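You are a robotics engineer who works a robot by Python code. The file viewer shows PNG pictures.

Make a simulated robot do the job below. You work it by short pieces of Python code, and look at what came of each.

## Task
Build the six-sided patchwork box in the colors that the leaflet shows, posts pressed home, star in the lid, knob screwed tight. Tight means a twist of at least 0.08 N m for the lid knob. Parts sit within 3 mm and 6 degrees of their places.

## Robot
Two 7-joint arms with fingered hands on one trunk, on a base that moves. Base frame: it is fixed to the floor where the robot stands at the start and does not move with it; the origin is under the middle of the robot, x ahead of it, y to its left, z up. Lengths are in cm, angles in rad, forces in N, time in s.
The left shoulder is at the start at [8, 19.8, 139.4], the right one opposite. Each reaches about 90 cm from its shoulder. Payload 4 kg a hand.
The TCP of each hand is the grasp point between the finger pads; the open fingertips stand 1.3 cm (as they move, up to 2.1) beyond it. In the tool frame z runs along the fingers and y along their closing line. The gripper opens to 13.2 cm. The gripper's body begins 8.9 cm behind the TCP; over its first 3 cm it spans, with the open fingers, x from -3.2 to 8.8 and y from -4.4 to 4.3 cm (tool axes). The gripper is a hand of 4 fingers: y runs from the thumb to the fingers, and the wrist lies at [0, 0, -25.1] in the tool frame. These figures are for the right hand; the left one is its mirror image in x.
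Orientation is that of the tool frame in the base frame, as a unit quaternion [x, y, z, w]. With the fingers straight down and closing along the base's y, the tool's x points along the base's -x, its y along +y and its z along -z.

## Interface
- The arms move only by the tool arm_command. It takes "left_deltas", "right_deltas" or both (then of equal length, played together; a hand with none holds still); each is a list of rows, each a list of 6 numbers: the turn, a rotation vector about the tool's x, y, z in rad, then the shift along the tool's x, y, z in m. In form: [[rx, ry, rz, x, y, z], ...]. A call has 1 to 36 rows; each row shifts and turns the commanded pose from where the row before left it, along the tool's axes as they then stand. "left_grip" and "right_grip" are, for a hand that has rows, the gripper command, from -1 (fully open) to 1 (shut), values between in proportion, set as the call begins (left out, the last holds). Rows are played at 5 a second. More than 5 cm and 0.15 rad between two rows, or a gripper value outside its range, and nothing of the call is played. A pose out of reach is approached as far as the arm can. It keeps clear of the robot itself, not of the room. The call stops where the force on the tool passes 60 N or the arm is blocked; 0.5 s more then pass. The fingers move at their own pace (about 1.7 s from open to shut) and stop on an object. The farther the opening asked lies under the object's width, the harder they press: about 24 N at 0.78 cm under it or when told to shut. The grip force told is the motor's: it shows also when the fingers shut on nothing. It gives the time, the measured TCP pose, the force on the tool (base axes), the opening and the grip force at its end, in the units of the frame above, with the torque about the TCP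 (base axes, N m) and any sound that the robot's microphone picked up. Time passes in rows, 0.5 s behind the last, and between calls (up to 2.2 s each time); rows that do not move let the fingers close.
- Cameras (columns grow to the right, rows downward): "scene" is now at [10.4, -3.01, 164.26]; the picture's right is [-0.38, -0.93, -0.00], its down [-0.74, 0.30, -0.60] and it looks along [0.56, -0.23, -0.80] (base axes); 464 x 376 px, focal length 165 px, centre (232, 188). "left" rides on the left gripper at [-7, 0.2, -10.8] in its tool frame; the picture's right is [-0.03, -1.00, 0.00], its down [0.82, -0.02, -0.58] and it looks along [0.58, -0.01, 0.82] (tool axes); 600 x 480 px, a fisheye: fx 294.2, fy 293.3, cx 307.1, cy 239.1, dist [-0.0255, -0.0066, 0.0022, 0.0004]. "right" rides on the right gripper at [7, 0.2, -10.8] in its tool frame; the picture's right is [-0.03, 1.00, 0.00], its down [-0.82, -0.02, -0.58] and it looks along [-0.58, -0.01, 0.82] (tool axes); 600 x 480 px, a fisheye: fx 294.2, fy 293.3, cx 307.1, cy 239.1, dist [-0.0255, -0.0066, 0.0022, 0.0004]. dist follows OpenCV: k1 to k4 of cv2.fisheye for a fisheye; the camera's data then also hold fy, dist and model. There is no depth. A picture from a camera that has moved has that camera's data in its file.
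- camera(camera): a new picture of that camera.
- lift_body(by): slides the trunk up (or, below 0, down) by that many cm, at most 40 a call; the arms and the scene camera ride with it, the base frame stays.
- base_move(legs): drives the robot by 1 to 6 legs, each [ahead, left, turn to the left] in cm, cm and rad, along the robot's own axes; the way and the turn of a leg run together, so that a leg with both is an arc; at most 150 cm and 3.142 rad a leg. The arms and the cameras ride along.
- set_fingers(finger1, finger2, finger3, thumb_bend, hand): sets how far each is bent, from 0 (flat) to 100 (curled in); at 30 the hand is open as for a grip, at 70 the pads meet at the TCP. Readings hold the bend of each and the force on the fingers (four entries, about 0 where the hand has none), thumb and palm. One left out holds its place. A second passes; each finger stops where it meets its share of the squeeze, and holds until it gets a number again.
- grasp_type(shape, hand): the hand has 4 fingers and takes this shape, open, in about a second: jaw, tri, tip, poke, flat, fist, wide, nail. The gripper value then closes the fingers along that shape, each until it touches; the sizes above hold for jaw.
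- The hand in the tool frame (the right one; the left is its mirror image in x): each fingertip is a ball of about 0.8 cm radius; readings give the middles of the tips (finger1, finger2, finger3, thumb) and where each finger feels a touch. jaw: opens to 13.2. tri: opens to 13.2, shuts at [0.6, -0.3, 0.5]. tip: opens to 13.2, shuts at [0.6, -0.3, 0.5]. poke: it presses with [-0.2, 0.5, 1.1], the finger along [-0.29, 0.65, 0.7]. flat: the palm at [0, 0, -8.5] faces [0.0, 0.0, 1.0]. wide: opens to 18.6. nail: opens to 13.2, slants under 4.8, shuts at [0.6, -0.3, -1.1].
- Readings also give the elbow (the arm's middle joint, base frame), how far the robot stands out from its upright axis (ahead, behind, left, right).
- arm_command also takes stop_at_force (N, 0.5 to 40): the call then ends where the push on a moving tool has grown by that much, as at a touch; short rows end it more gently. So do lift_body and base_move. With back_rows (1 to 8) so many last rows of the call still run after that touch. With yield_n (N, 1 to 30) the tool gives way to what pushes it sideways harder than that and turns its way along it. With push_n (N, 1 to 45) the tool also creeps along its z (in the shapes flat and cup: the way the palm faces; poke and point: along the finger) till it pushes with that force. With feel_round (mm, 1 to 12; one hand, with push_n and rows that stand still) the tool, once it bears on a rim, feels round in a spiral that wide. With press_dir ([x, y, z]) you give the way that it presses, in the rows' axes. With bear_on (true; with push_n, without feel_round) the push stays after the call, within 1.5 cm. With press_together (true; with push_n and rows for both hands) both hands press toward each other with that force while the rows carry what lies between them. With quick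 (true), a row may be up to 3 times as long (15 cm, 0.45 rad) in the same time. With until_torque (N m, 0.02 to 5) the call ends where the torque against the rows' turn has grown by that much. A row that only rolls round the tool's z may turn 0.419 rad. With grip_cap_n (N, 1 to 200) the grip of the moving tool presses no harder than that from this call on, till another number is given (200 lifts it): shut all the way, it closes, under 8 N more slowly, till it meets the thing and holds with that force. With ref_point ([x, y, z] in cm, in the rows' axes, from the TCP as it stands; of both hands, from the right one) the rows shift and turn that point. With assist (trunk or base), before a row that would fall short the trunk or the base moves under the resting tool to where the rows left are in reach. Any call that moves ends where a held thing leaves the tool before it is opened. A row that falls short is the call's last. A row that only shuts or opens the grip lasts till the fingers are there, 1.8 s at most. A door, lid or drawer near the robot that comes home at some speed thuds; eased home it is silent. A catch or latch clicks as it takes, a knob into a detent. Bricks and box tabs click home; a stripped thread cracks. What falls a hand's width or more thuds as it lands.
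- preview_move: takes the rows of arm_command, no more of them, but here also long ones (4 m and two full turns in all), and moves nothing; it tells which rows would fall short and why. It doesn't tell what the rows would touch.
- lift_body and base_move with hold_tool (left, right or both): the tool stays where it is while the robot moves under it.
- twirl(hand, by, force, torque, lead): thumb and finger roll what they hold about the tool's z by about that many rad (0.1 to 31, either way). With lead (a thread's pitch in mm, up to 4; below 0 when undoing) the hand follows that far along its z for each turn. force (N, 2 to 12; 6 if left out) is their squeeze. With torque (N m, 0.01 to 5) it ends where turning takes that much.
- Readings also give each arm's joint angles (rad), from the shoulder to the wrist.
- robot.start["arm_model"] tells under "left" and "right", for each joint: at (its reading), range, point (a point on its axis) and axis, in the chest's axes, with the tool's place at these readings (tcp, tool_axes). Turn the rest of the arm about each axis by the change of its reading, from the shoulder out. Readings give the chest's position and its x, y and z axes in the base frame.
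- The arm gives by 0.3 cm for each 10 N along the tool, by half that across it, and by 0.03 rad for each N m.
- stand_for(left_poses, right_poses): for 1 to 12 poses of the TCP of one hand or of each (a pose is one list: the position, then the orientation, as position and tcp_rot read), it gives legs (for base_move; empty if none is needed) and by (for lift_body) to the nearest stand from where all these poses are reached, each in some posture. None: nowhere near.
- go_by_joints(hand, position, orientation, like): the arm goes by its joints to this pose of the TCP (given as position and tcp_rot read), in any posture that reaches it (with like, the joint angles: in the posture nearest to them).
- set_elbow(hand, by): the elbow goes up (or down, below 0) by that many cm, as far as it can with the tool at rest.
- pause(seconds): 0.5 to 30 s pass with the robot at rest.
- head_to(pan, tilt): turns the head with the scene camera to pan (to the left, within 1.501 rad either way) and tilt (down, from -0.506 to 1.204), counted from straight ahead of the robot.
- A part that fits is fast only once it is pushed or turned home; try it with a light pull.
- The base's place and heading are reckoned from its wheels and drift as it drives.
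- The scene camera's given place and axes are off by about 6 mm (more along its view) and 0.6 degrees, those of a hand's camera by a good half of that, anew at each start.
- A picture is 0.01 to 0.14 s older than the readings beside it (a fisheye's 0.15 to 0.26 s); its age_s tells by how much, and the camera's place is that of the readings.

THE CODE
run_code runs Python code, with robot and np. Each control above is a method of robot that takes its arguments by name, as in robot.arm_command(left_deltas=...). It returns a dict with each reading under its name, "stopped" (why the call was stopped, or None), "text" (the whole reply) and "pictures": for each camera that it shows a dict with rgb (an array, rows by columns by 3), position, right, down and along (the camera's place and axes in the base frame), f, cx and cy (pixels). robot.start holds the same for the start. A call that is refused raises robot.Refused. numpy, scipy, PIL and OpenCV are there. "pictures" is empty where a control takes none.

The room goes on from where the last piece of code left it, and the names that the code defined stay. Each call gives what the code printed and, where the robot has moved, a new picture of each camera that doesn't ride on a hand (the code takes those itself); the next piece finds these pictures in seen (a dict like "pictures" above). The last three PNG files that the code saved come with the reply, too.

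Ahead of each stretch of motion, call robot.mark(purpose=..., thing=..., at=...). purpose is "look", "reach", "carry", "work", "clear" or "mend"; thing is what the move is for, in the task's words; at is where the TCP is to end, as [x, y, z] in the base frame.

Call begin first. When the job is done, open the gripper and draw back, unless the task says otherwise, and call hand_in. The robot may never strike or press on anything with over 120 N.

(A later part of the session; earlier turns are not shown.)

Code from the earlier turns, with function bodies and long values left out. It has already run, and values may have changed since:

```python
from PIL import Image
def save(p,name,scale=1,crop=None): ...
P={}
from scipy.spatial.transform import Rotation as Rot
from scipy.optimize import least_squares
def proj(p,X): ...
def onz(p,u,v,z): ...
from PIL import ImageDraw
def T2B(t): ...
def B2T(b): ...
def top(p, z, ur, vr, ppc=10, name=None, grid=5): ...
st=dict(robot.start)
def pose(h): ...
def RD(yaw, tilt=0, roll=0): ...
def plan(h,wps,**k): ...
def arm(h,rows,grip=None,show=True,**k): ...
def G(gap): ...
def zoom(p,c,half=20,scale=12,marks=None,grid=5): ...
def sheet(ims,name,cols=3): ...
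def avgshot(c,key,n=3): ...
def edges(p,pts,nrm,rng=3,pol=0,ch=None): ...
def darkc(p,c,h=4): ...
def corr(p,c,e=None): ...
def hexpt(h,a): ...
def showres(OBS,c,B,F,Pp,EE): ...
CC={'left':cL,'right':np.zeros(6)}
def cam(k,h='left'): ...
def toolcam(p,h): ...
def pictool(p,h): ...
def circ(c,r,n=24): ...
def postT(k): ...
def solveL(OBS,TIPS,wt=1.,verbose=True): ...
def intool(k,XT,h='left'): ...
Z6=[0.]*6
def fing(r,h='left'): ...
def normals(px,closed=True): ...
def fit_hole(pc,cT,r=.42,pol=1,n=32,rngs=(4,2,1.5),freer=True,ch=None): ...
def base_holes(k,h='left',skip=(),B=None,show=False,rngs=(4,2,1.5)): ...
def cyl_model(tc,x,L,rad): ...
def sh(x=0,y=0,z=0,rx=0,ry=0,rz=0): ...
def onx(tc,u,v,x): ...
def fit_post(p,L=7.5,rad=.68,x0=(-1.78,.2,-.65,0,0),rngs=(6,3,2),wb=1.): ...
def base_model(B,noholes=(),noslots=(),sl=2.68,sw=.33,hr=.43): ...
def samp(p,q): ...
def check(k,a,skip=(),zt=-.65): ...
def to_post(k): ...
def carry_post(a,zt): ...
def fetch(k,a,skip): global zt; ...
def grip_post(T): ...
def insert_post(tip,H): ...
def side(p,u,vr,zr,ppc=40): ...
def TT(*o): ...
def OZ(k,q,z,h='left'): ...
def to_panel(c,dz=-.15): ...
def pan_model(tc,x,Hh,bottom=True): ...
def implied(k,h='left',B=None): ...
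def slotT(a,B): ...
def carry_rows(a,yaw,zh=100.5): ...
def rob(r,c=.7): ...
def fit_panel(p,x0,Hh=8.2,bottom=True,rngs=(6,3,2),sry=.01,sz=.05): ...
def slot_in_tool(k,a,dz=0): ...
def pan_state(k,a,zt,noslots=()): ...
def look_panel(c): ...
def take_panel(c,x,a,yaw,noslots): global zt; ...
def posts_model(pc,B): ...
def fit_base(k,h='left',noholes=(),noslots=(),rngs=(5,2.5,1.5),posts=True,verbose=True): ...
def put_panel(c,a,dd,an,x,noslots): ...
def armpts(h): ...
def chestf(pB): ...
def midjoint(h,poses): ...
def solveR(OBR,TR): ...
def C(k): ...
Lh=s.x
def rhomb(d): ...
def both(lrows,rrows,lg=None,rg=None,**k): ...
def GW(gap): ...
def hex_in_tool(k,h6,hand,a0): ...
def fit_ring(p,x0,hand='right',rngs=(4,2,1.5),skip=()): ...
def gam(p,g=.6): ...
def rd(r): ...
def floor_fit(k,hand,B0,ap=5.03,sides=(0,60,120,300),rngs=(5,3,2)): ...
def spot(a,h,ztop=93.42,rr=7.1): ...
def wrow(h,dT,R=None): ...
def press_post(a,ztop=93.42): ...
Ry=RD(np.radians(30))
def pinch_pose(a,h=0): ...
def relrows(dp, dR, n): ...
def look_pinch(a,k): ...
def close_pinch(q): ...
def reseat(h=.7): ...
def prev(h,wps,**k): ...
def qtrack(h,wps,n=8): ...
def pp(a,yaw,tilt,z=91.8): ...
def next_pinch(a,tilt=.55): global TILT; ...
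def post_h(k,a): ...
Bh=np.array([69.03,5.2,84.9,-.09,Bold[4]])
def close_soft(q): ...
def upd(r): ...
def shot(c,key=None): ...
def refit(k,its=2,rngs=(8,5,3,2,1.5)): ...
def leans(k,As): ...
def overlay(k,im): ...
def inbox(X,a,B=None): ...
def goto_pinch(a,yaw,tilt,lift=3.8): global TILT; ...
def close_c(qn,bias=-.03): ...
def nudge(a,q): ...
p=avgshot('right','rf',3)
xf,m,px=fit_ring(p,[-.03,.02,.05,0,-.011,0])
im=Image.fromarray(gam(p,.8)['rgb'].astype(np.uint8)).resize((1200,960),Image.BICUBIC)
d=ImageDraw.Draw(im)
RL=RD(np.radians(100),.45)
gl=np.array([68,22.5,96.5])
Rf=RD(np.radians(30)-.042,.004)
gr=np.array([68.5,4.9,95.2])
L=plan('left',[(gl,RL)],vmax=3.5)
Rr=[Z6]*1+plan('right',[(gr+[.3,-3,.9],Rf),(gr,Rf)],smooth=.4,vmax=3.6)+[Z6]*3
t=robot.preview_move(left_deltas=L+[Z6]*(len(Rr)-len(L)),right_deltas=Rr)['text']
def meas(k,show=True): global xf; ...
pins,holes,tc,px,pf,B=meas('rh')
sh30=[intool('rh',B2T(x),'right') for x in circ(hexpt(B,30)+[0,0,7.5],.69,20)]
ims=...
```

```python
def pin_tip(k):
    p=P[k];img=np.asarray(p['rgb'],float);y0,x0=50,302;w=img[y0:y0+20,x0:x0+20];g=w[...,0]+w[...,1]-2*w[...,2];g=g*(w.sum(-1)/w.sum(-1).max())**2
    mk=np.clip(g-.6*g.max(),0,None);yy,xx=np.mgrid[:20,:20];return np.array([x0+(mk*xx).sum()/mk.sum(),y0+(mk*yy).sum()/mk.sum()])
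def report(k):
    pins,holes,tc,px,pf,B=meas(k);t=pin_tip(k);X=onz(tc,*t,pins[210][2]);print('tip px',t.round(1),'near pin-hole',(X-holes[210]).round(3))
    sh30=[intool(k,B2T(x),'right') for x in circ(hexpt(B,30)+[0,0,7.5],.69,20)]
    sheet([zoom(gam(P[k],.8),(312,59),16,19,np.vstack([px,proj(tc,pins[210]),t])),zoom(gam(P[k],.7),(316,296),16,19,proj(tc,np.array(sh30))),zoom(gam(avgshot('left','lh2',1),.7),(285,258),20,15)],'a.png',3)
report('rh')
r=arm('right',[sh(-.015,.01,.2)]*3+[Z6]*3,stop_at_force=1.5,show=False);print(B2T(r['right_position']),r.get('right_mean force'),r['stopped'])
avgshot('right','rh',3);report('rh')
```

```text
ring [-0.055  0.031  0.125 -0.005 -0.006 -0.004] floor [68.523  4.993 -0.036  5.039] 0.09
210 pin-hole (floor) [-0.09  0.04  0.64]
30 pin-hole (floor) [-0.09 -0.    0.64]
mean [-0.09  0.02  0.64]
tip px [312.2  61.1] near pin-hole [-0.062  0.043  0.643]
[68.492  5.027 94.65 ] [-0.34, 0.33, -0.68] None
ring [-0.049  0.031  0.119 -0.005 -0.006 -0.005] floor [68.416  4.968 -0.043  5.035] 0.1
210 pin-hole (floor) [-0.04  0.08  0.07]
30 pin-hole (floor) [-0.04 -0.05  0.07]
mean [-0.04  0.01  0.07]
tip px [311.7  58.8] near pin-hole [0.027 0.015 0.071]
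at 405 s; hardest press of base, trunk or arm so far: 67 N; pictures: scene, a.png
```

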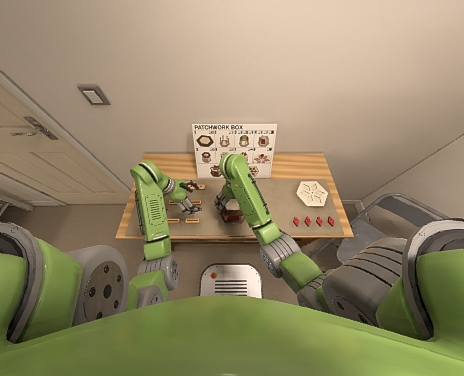

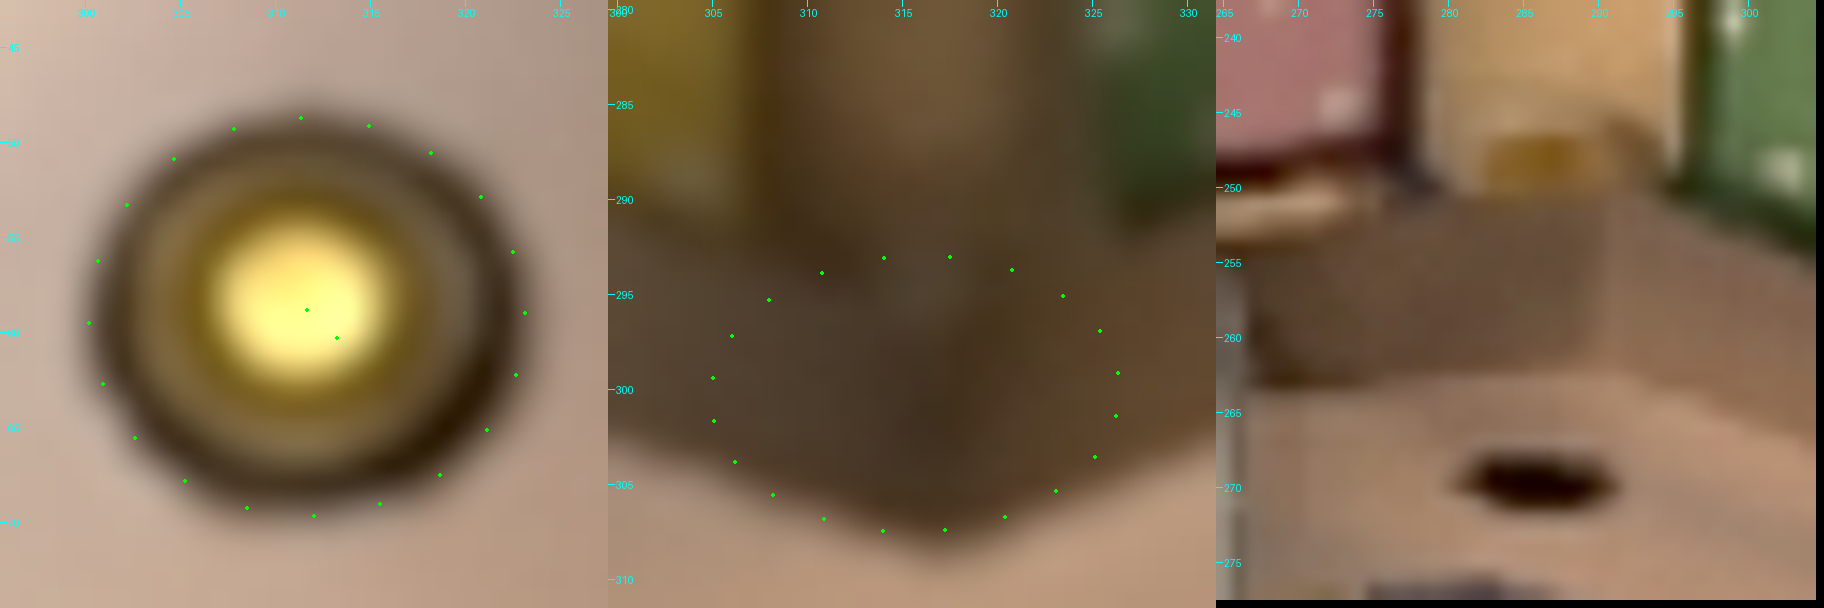

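```python
r=arm('right',[sh(0,0,.15)]+[Z6]*4,GW(16.4),show=False);print(B2T(r['right_position']),r.get('right_mean force'),r['right_finger_gap'],r['right_finger forces'],r['stopped'])
avgshot('right','rh2',2);avgshot('left','lh2',2)
xx,m,px=fit_ring(P['rh2'],xf+[0,0,.9,0,0,0],rngs=(6,4,2,1.5));print(xx,m,'top z',st['right_position'][2]-xx[2])
sheet([zoom(gam(P['lh2'],.7),(280,240),90,5,grid=0),Image.fromarray(gam(P['rh2'],.8)['rgb'].astype(np.uint8)).resize((900,720),Image.LANCZOS)],'a.png',2)
```

```text
[68.455  5.142 94.36 ] [-0.52, 0.05, -0.08] 16.35 [0.0, 0.0, 0.0, 0.0, 0.1, 0.1] None
[-0.006  0.118  0.92  -0.005 -0.007 -0.002] 0.172710314110473 top z 93.4398889608842
at 407 s; hardest press of base, trunk or arm so far: 67 N; pictures: scene, a.png
```

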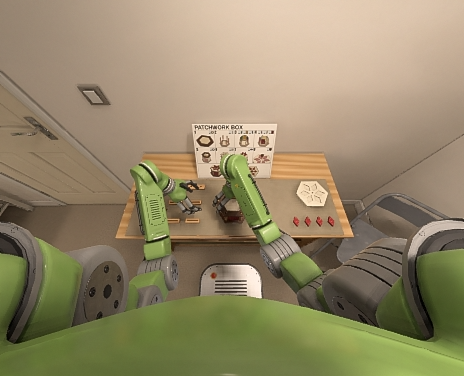

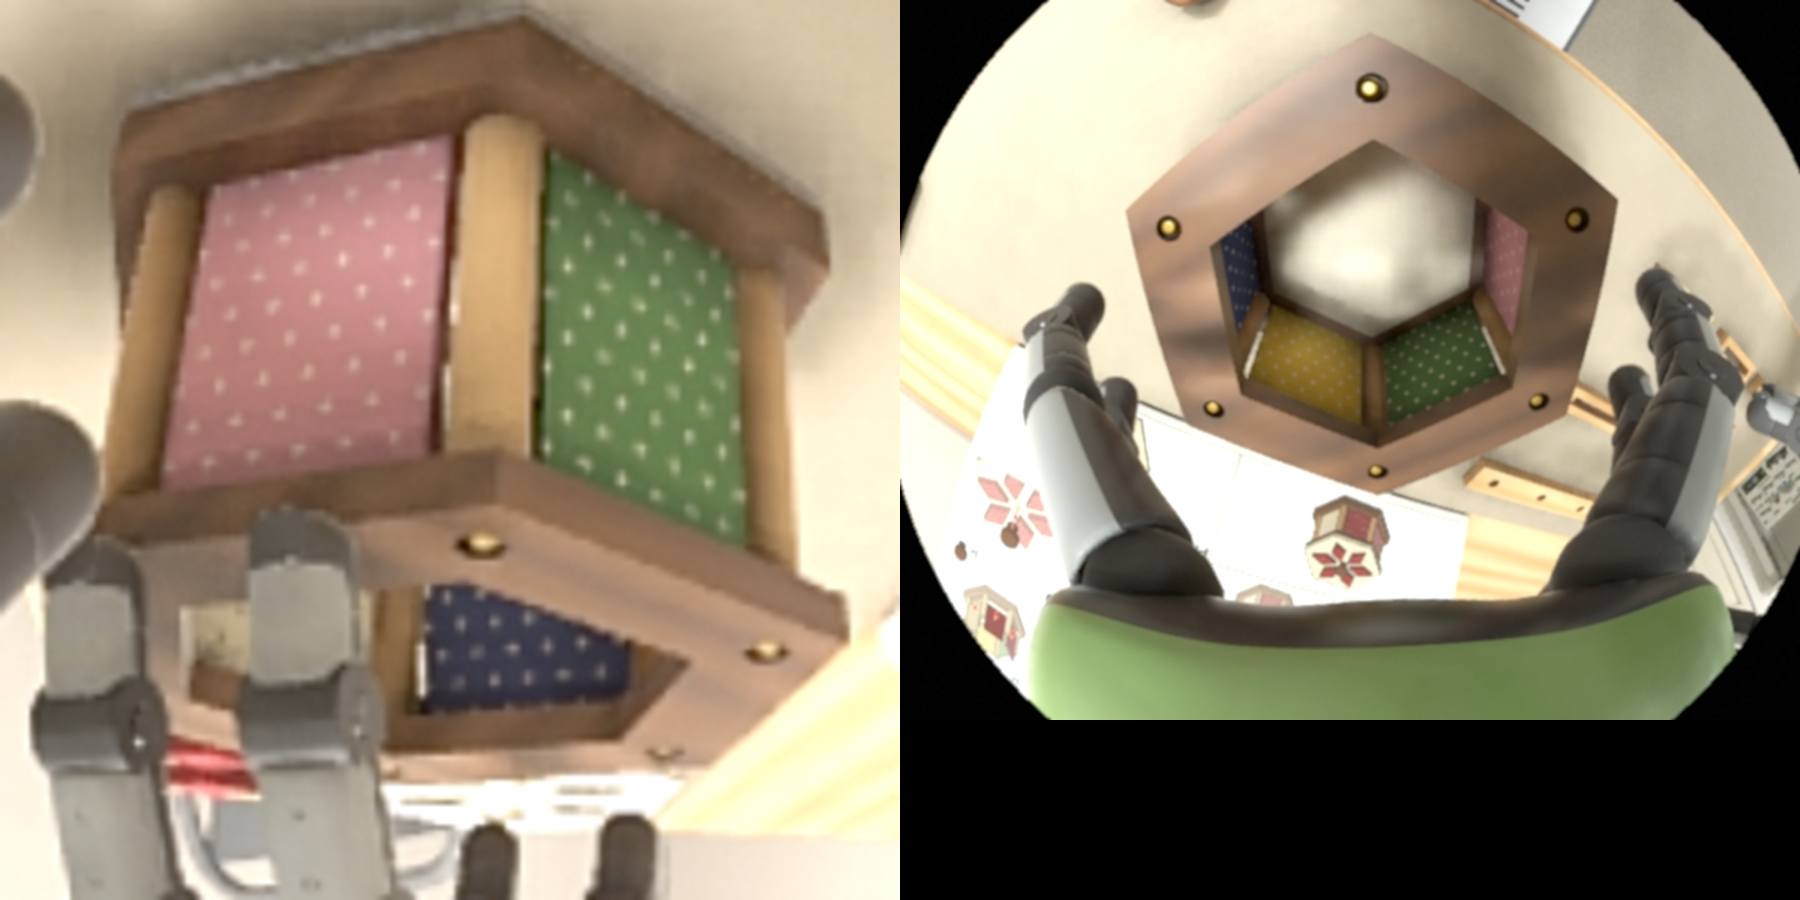

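```python
print(Lh,[k for k in P if k.startswith('r')])
s=avgshot('scene','s_l',3)
a=top(corr(s,CC['scene']) if 'scene' in CC else s,83.5,(54,90),(-52,-2),16)
b=top(cam('rf','right'),83.5,(54,90),(-52,-2),16)
sheet([a,b],'a.png',2)
```

```text
[ 76.505 -37.475  84.583  -0.018   8.613] ['right', 'right1', 'right2', 'r_f0', 'r_f1', 'r_f2', 'r_f3', 'r_f4', 'r_f5', 'r_f6', 'r_f7', 'r_f8', 'r_f9', 'r_f10', 'r_f11', 'r_p0', 'r_p1', 'r_f12', 'r_f13', 'rf', 'rh', 'rh2']
at 407 s; hardest press of base, trunk or arm so far: 67 N; pictures: a.png
```

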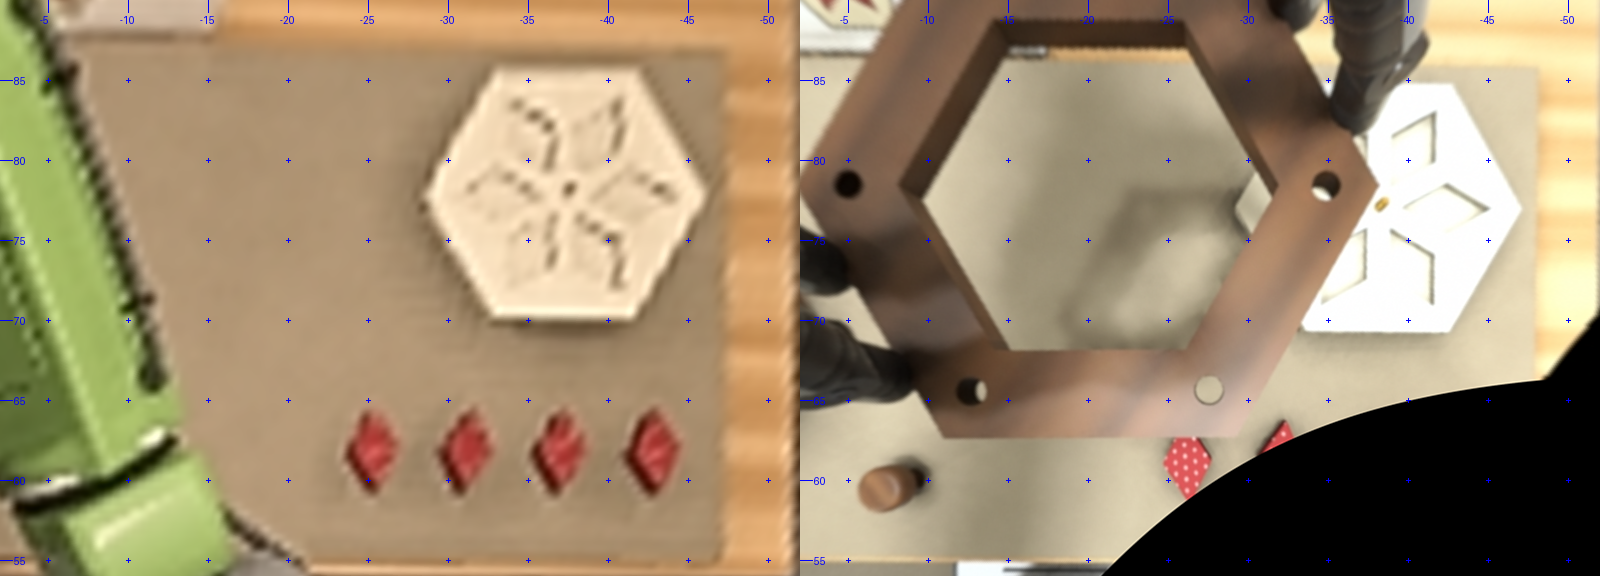

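```python
p0,R0=pose('right');p0=B2T(p0);Rl=RD(np.radians(30)+Lh[3]);g=np.array([Lh[0],Lh[1],87.3])
robot.mark(purpose='reach',thing='lid',at=T2B([Lh[0],Lh[1],84.3]).tolist())
rows=plan('right',[(p0+[0,0,2.6],R0),(p0+[2.5,-14,2.6],R0),(g+[0,2,3.5],Rl),(g,Rl)],smooth=.5,vmax=4.)+[Z6]*3
t=robot.preview_move(right_deltas=rows)['text'];assert t.startswith('every row'),t
r=arm('right',rows,GW(16.4))
p=avgshot('right','rl0',3);save(p,'a.png',2)
```

```text
t=410.9 stop=None
 right T[ 76.32 -37.64  87.37] F[ 0.4  0.1 -0.2] M[-0.04  0.04  0.01] gap 16.34 gf 0.0
{'left_mean force': [-0.24, 0.03, 0.05], 'right_mean force': [0.1, -0.1, 0.09], "right joints allow a turn about the tool's z of": [3.142, -2.967], 'hardest press of base, trunk or arm so far': '67 N', 'stops so far': 2}
at 411 s; hardest press of base, trunk or arm so far: 67 N; pictures: scene, a.png
```

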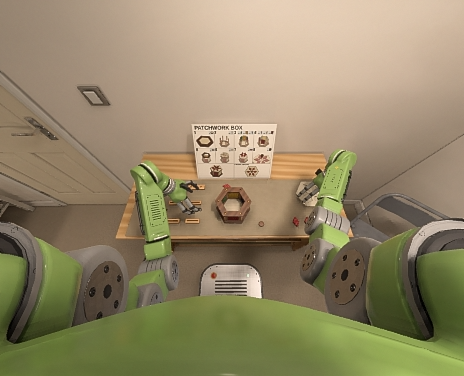

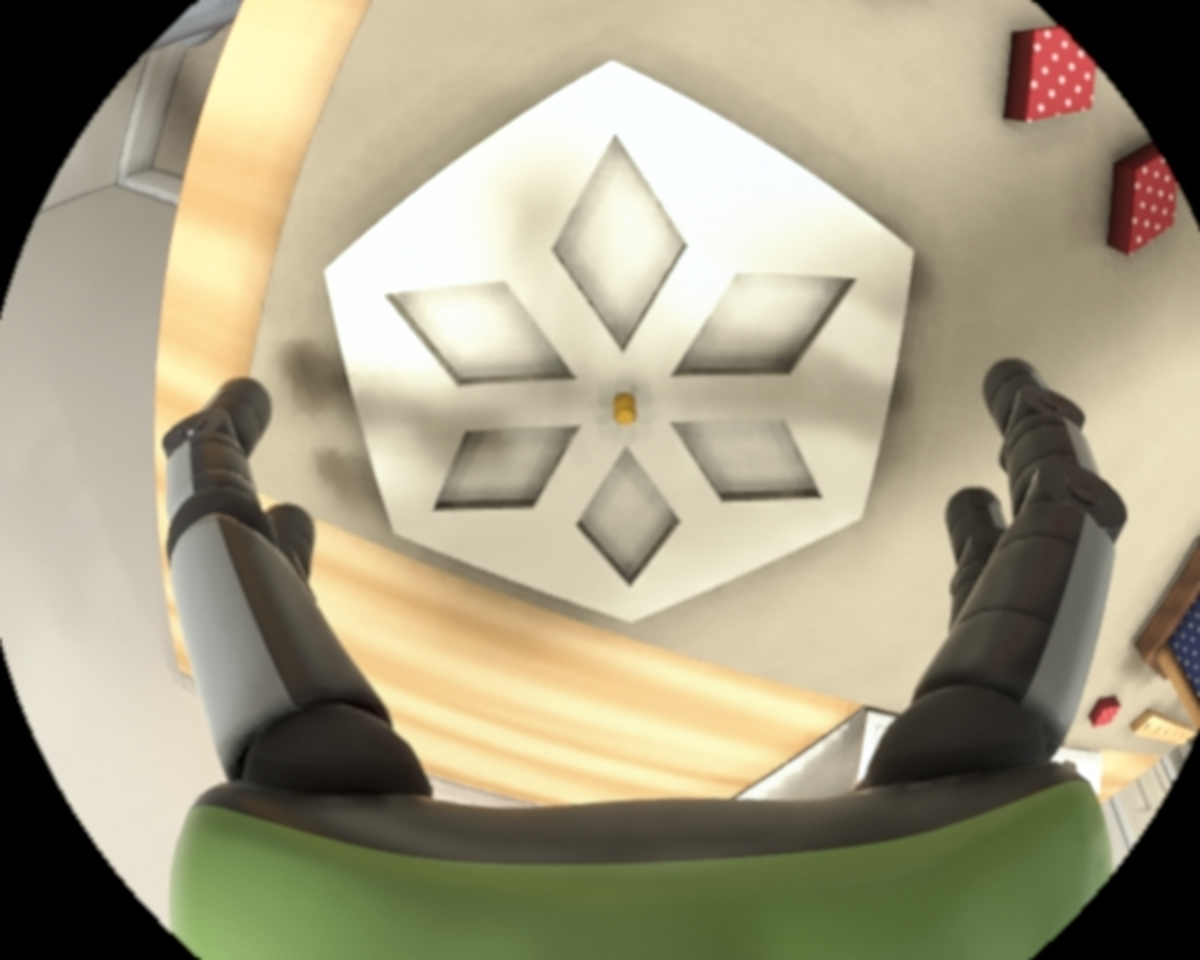

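```python
def lid_pts(S):
    Rh,ri,ro,rm,w=S;hexp=[];pk=[]
    for a in np.radians(np.arange(0,360,60)):
        e=np.array([np.cos(a),np.sin(a),0]);f=np.array([-np.sin(a),np.cos(a),0]);hexp.append(Rh*e);pk.append([ri*e,rm*e+w*f,ro*e,rm*e-w*f])
    return np.array(hexp),np.array(pk)
obs_h=np.array([(612,59),(914,251),(861,519),(632,622),(394,534),(324,270)])/2-.25
obs_p=np.array([[(623,352),(688,243),(616,133),(552,248)],[(672,376),(791,375),(857,278),(736,273)],[(671,421),(721,501),(823,498),(785,419)],[(626,445),(576,524),(631,587),(681,521)],[(580,425),(466,430),(433,511),(534,508)],[(578,379),(505,282),(385,294),(458,385)]])/2-.25
tc=toolcam(P['rl0'],'right')
def f(x):
    h,pk=lid_pts(np.r_[8.6,x[6:]]);R=Rot.from_rotvec(x[3:6]).as_matrix()
    return np.r_[(proj(tc,h@R.T+x[:3])-obs_h).ravel(),(proj(tc,pk@R.T+x[:3])-obs_p).ravel()]
s=least_squares(f,[0,0,2.8,0,0,0,1.5,6.8,4.15,1.55]);print(s.x.round(3),np.abs(s.fun).mean());LS=np.r_[8.6,s.x[6:]];xl=s.x[:6]
def lid_edges(S,skip=(),n=7,hexo=True):
    h,pk=lid_pts(S);pts=[];nr=[];tag=[]
    def add(a,b,c,t,lo=.15):
        d=(b-a)/np.linalg.norm(b-a);nn=np.array([d[1],-d[0],0]);nn*=np.sign(nn@((a+b)/2-c))
        for s_ in np.linspace(lo,1-lo,n): pts.append(a+(b-a)*s_);nr.append(nn);tag.append(t)
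    for i in range(6):
        if hexo: add(h[i],h[(i+1)%6],np.zeros(3),-1,.08)
        if i in skip: continue
        for j in range(4): add(pk[i][j],pk[i][(j+1)%4],pk[i].mean(0),i)
    return np.array(pts),np.array(nr),np.array(tag)
def fit_lid(p,x0,hand='right',rngs=(3,2),shape=False,skip=(),hexw=1):
    global LS
    tc=toolcam(p,hand);x=np.array(x0,float)
    if shape: x=np.r_[x,LS[1:]]
    def mod(x):
        pts,nr,tag=lid_edges(np.r_[LS[0],x[6:]] if shape else LS,skip);R=Rot.from_rotvec(x[3:6]).as_matrix();X=pts@R.T+x[:3];px=proj(tc,X);n=proj(tc,X+.01*nr@R.T)-px;return px,n/np.linalg.norm(n,axis=1)[:,None],tag
    for rng in rngs:
        px,n,tag=mod(x);e,w=edges(p,px,n,rng,1);e2,w2=edges(p,px,n,rng,0);e[tag<0]=e2[tag<0];w[tag<0]=w2[tag<0];ok=w>3
        wt=np.where(tag<0,hexw,1)
        s=least_squares(lambda x:(rob(((mod(x)[0]-e)*n).sum(1),.5)*wt)[ok],x);x=s.x
    if shape: LS=np.r_[LS[0],x[6:]]
    return x[:6],np.median(np.abs(s.fun)),mod(x)[0][ok]
xl,m,px=fit_lid(P['rl0'],xl,shape=True);print(xl,m,LS)
t,R=pictool(P['rl0'],'right');print(B2T(t+R@xl[:3]))
zoom(P['rl0'],(312,180),150,4,px,grid=0).save('a.png')
```

```text
[-0.207 -0.077  2.755  0.002 -0.003 -0.009  1.374  6.81   4.099  1.575] 0.2685745511660694
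[-0.205 -0.101  2.763  0.002 -0.003 -0.009] 0.1400070120907656 [8.6   1.369 6.798 4.09  1.581]
[ 76.65  -37.731  84.553]
at 411 s; hardest press of base, trunk or arm so far: 67 N; pictures: a.png
```

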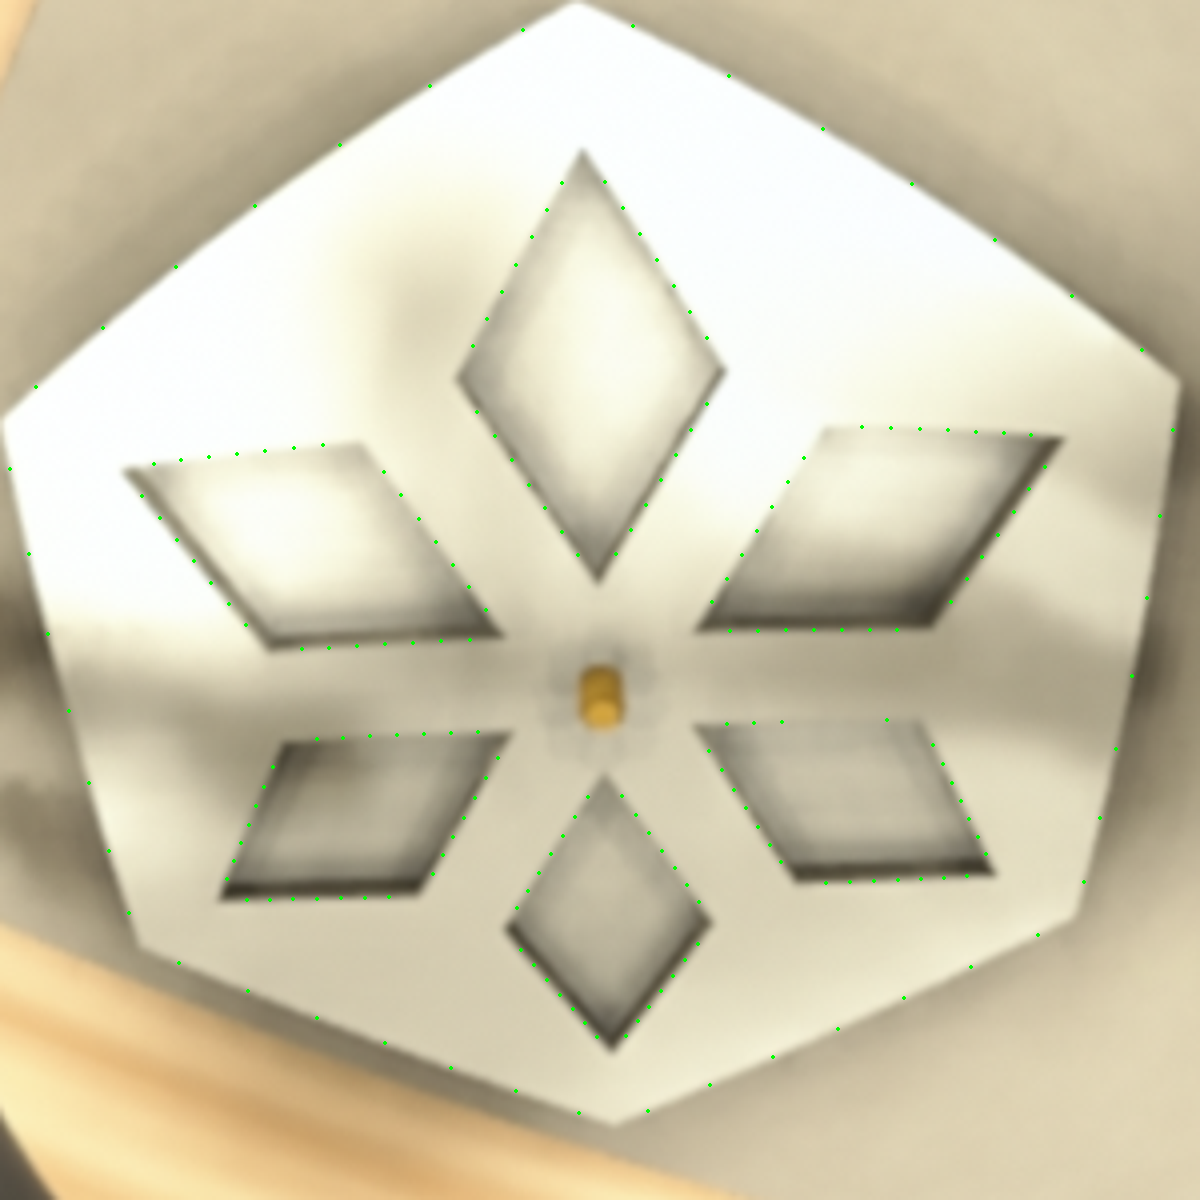

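```python
rows=[sh(-.15,-.08,.8,0,0,-.009),sh(-.05,-.02,1.1),sh(z=.75),sh(z=.38),Z6]
r=arm('right',rows,GW(15.9),show=False);print(B2T(r['right_position']),r['right_finger forces'])
r=arm('right',[Z6]*7,1,grip_cap_n=10,show=False);fing(r,'right');print(r.get('right_mean force'))
p=avgshot('right','rl1',2);xl,m,px=fit_lid(p,[0,0,-.3,0,0,0],rngs=(7,4,2));print(xl,m);zoom(p,(312,190),190,3,px,grid=0).save('a.png')
```

```text
[ 76.543 -37.549  84.26 ] [0.0, 0.0, 0.0, 0.0, 0.0, 0.0]
{'finger_gap': 14.87, 'finger_force': 10.2, 'bend': [25.0, 25.0, 23.0, 18.0], 'finger forces': [7.9, 7.9, 8.8, 0.0, 6.8, 0.1], 'fingertips': [[1.8, 7.98, 0.15], [-1.84, 7.82, 0.04], [-1.82, -8.18, 0.05], [1.77, -8.08, 0.07]], 'touch': [[1.84, 7.47, -0.12], [-1.7, 7.36, -0.17], [-1.77, -7.51, -0.21], [1.78, -7.44, -0.18]]}
[-0.04, 0.18, 1.02]
[-0.029 -0.079 -0.148  0.    -0.003  0.001] 0.13663918903061967
at 414 s; hardest press of base, trunk or arm so far: 67 N; pictures: scene, a.png
```

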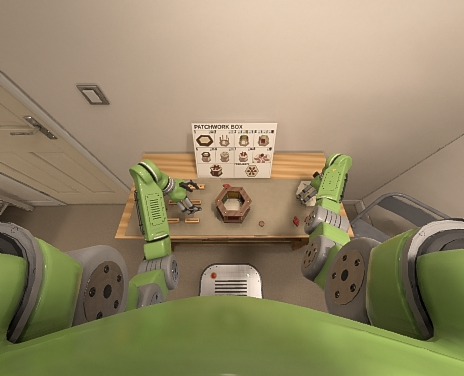

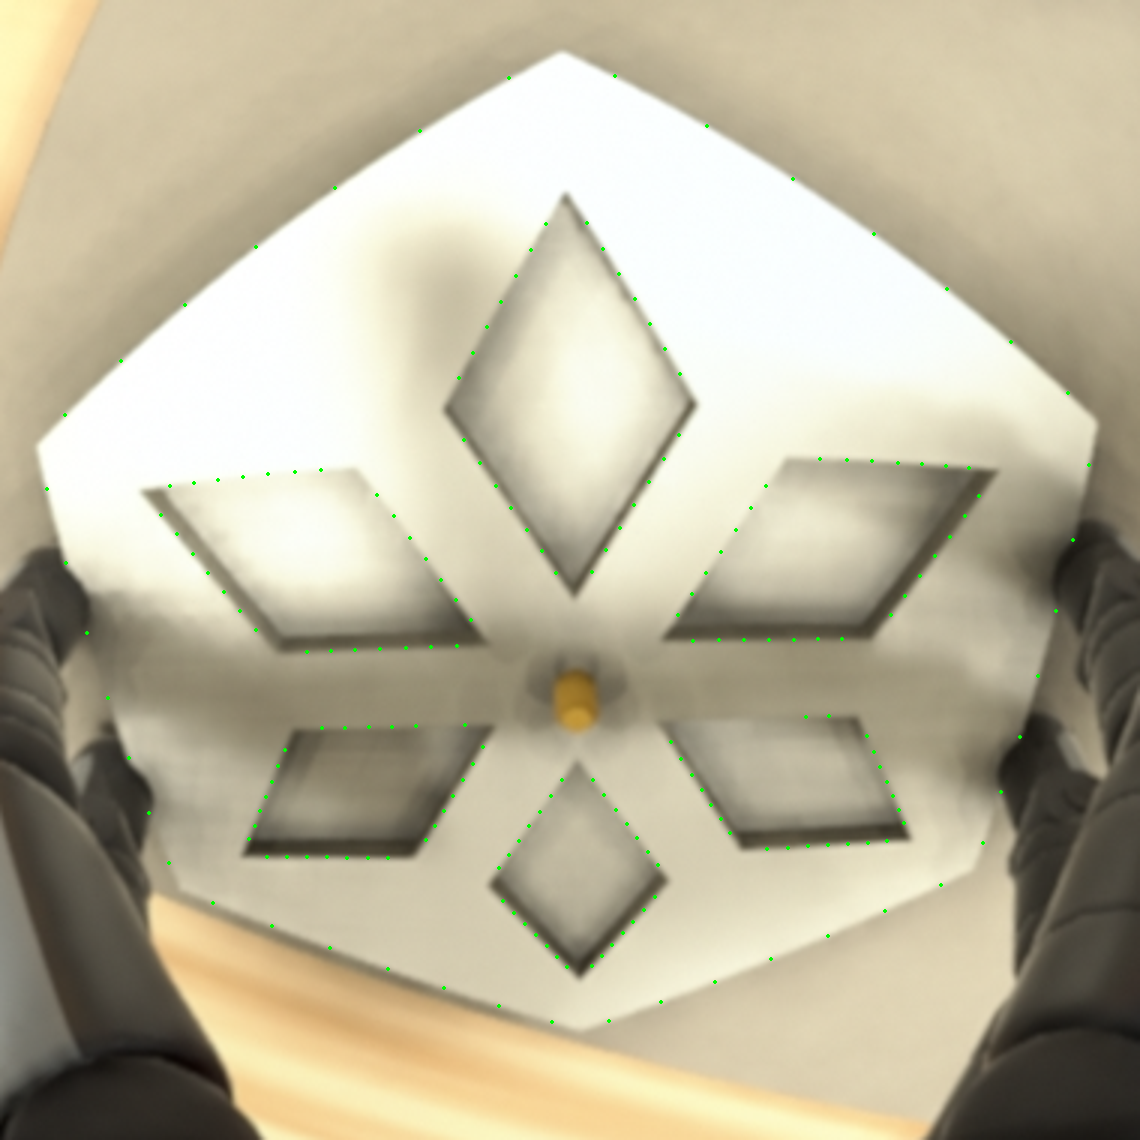

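```python
p0,R0=pose('right');p0=B2T(p0);Rf=RD(np.radians(30)-.041,.002);gc=np.array([68.45,5.05,95.2]);g=gc+[3.3,-.3,1.0]
robot.mark(purpose='carry',thing='lid',at=T2B([gc[0],gc[1],94.8]).tolist())
rows=plan('right',[(p0+[0,0,3],R0),(p0+[-1,10,12.5],Rf),(g+[.5,-8,1.3],Rf),(g,Rf)],smooth=.6,vmax=3.8)+[Z6]*3
t=robot.preview_move(right_deltas=rows)['text'];assert t.startswith('every row'),t
r=arm('right',rows);fing(r,'right')
p=avgshot('right','rl2',3);avgshot('left','ll2',3);xl,m,px=fit_lid(p,xl,rngs=(5,3,2));print(xl,m)
sheet([zoom(gam(P['ll2'],.8),(290,240),90,5,grid=0),Image.fromarray(gam(p,1.)['rgb'].astype(np.uint8)).resize((1000,800),Image.LANCZOS).crop((50,0,950,800))],'a.png',2)
```

```text
t=418.6 stop=None
 right T[71.86  4.8  96.07] F[-0.3 -1.  -1.1] M[ 0.01 -0.03  0.06] gap 14.87 gf 10.6
{'left_mean force': [0.01, 0.12, 0.09], 'right_mean force': [0.23, -0.14, -1.06], 'right_touch': [[1.78, 7.32, -0.13], [-1.82, 7.28, 0.0], [-1.84, -7.56, -0.09], [1.74, -7.56, -0.07]], "right joints allow a turn about the tool's z of": [2.793, -3.84], 'hardest press of base, trunk or arm so far': '67 N', 'stops so far': 2}
{'finger_gap': 14.87, 'finger_force': 10.6, 'bend': [25.0, 26.0, 24.0, 17.0], 'finger forces': [7.9, 7.8, 9.3, 0.1, 6.4, 0.1], 'fingertips': [[1.83, 7.86, 0.16], [-1.84, 7.82, 0.04], [-1.81, -8.12, 0.16], [1.77, -8.08, 0.07]], 'touch': [[1.78, 7.32, -0.13], [-1.82, 7.28, 0.0], [-1.84, -7.56, -0.09], [1.74, -7.56, -0.07]]}
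[-0.04  -0.093 -0.055  0.001  0.006  0.002] 0.14459426545149717
at 419 s; hardest press of base, trunk or arm so far: 67 N; pictures: scene, a.png
```

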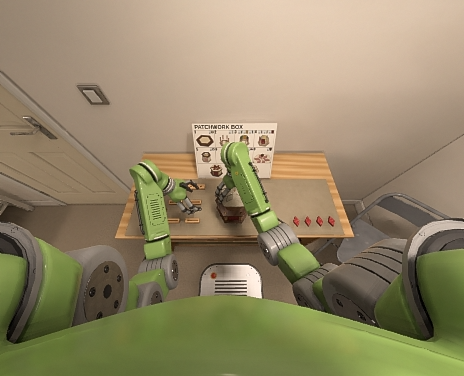

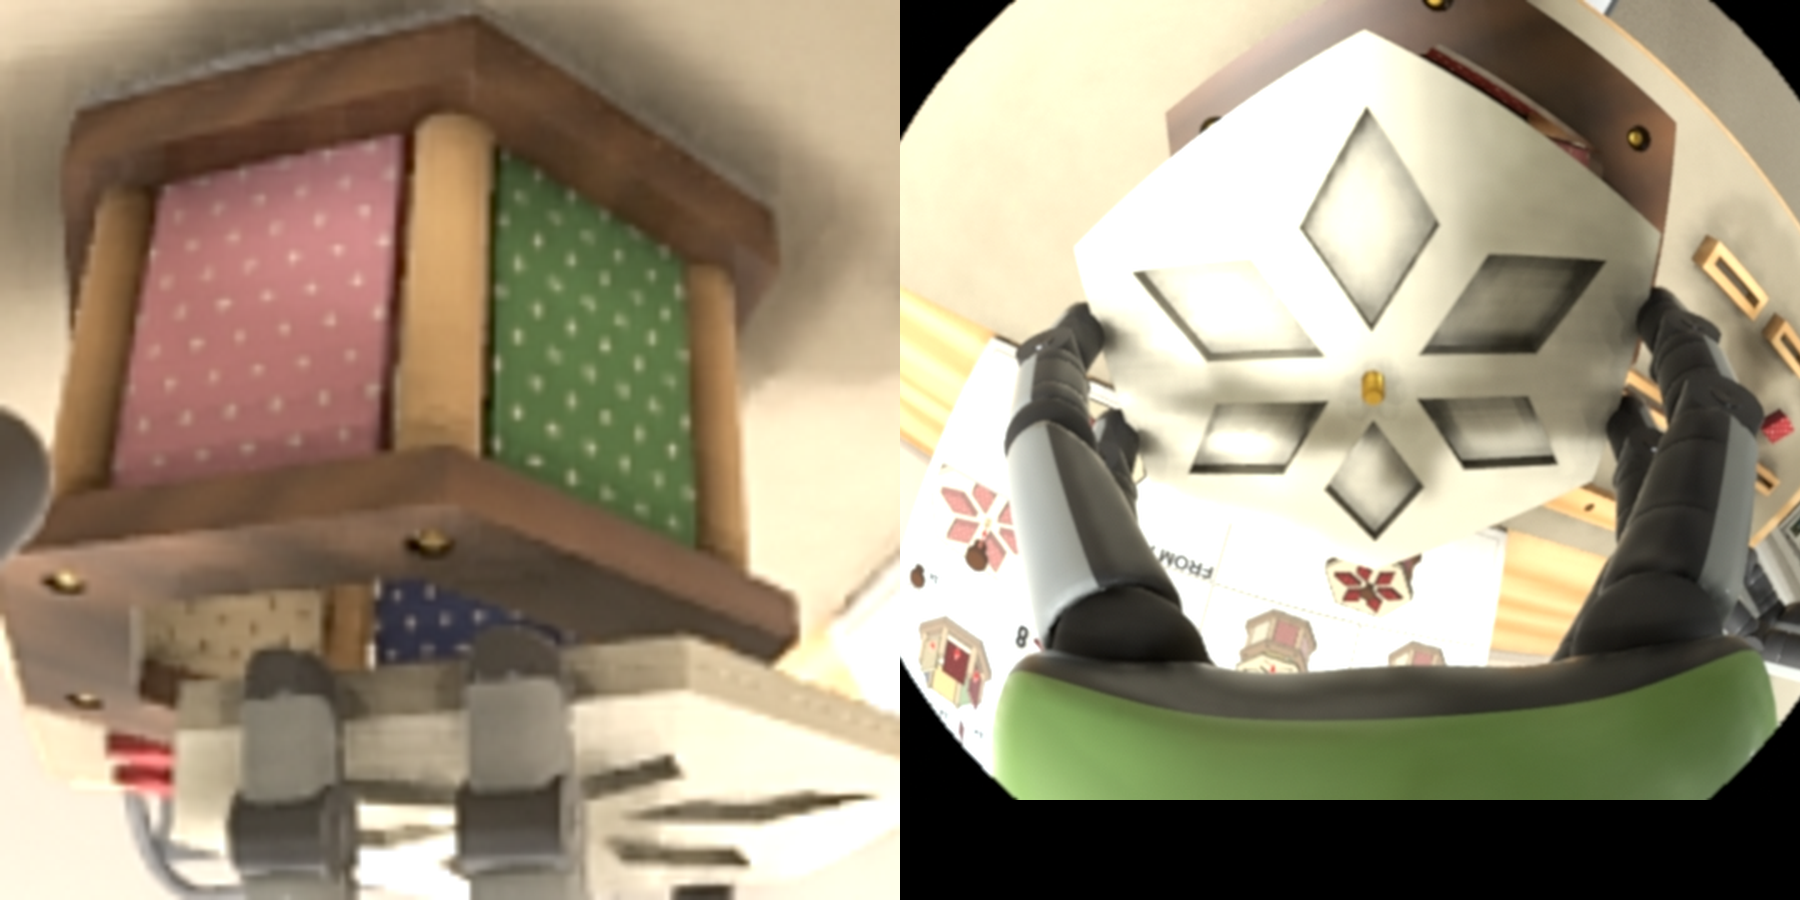

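```python
def hex_edges(Rh,sides,n=12,lo=.06,z=0.):
    pts=[];nr=[]
    for i,(s0,s1) in sides.items():
        a=np.radians(60*i);b=np.radians(60*i+60);A=Rh*np.array([np.cos(a),np.sin(a),0]);B_=Rh*np.array([np.cos(b),np.sin(b),0]);m=(A+B_)/2
        for s_ in np.linspace(s0,s1,n): pts.append(A+(B_-A)*s_+[0,0,z]);nr.append(m/np.linalg.norm(m))
    return np.array(pts),np.array(nr)
# frame outline from the picture of the seated frame
tc=toolcam(P['rh2'],'right');xx,m,_=fit_ring(P['rh2'],[0,.12,.92,0,0,0]);Rr=Rot.from_rotvec(xx[3:]).as_matrix()
for R0_,pol in((8.6,0),(5.43,0)):
    Rh=R0_
    for rng in(5,2):
        def md(Rh):
            pts,nr=hex_edges(Rh,{i:(.1,.9) for i in range(6)});X=pts@Rr.T+xx[:3];px=proj(tc,X);n=proj(tc,X+.01*nr@Rr.T)-px;return px,n/np.linalg.norm(n,axis=1)[:,None]
        px,n=md(Rh);e,w=edges(P['rh2'],px,n,rng,pol);s=least_squares(lambda x:rob(((md(x[0])[0]-e)*n).sum(1),.5),[Rh]);Rh=s.x[0]
    print(R0_,Rh,np.median(np.abs(s.fun)))
    if R0_>8: RO=Rh
def fit_frame_r(k,x0,sides,rngs=(6,3,2)):
    p=P[k];tc=toolcam(p,'right');t,R=pictool(p,'right');dn=R.T@[0,0,-1.];z=(t[2]-93.43);rx,ry=-dn[1],dn[0];x=np.array(x0,float)
    def md(x):
        Rr=Rot.from_rotvec([rx,ry,x[2]]).as_matrix();pts,nr=hex_edges(RO,sides);X=pts@Rr.T+[x[0],x[1],x[3]];px=proj(tc,X);n=proj(tc,X+.01*nr@Rr.T)-px;return px,n/np.linalg.norm(n,axis=1)[:,None]
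    x=np.r_[x,z-dn[0]*x[0]-dn[1]*x[1]];z0=x[3]
    for rng in rngs:
        px,n=md(x);e,w=edges(p,px,n,rng,1);ok=(px[:,1]>3)&(w>3)
        s=least_squares(lambda x:np.r_[rob(((md(x)[0]-e)*n).sum(1),.5)[ok],(x[3]-z0)/.15],x);x=s.x
    return x,z0,np.median(np.abs(s.fun)),md(x)[0][ok],dn
c0=intool('rl2',[68.45,5.05,93.43],'right');print(c0)
xF,z0,m,px,dn=fit_frame_r('rl2',[c0[0],c0[1],0],{0:(.3,.95),1:(.05,.3),5:(.05,.7),4:(.8,.95)});print(xF,z0,m,dn)
t,R=pictool(P['rl2'],'right');print(B2T(t+R@[xF[0],xF[1],xF[3]]))
zoom(P['rl2'],(320,100),170,4,px,grid=0).crop((0,260,1360,1000)).save('a.png')
```

```text
8.6 8.557407616431153 0.15646582734649467
5.43 5.57151231386539 0.1942989957705618
[2.959 1.968 2.631]
[ 2.98   1.937 -0.01   2.547] 2.6304184027461193 0.05187940059744131 [-0.006 -0.003  1.   ]
[68.444  5.012 93.514]
at 419 s; hardest press of base, trunk or arm so far: 67 N; pictures: a.png
```

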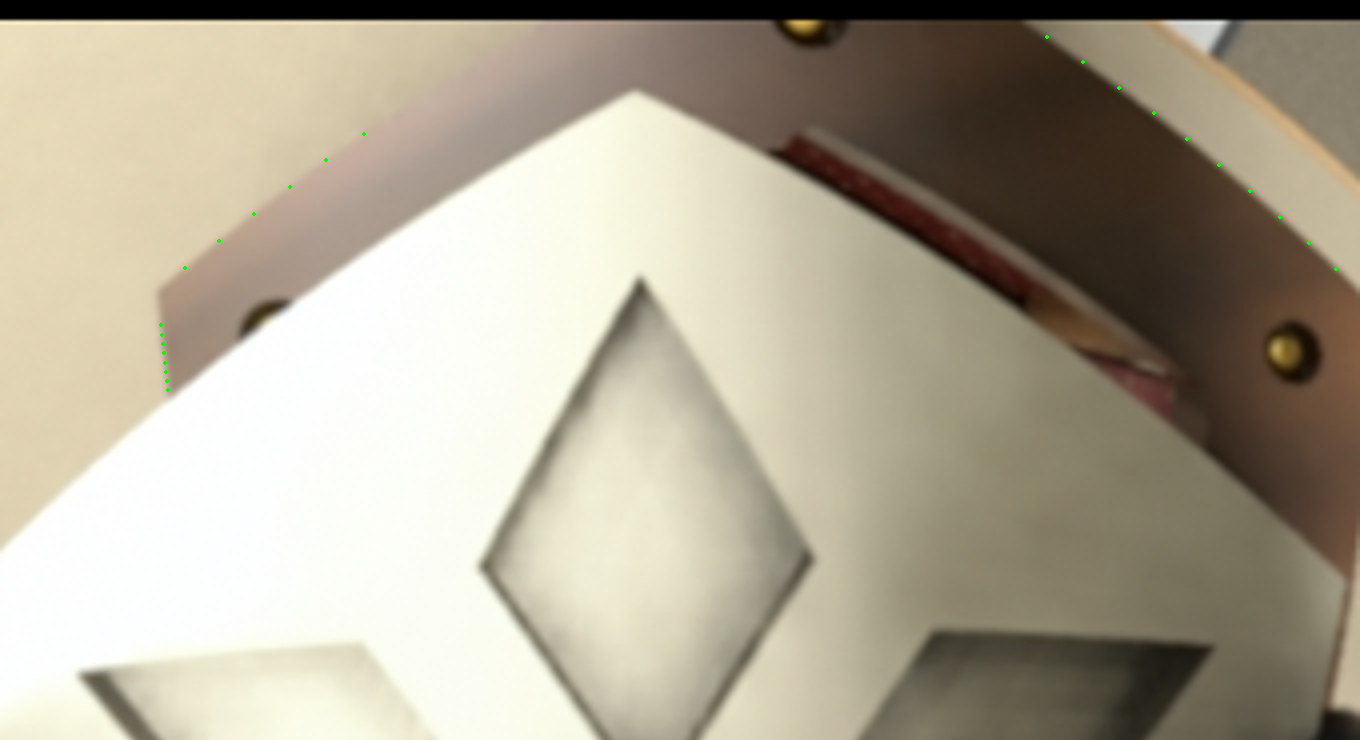

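```python
rows=[sh(.75,.5,.1,0,0,-.005),sh(1.3,.88,.2,0,0,-.004),sh(.75,.52,.2),sh(.21,.15,.25)]+[Z6]*3
r=arm('right',rows,show=False);print(B2T(r['right_position']),r.get('right_mean force'))
avgshot('right','rl3',3);avgshot('left','ll3',4);xl,m,px=fit_lid(P['rl3'],xl,rngs=(3,2));print(xl,m)
zoom(gam(P['ll3'],.7),(280,265),95,9,grid=10).crop((0,500,1710,1500)).save('a.png')
```

```text
[68.275  5.133 95.28 ] [-0.13, 0.02, -1.03]
[-0.042 -0.092 -0.052  0.002  0.006  0.002] 0.14606354716167808
at 420 s; hardest press of base, trunk or arm so far: 67 N; pictures: scene, a.png
```

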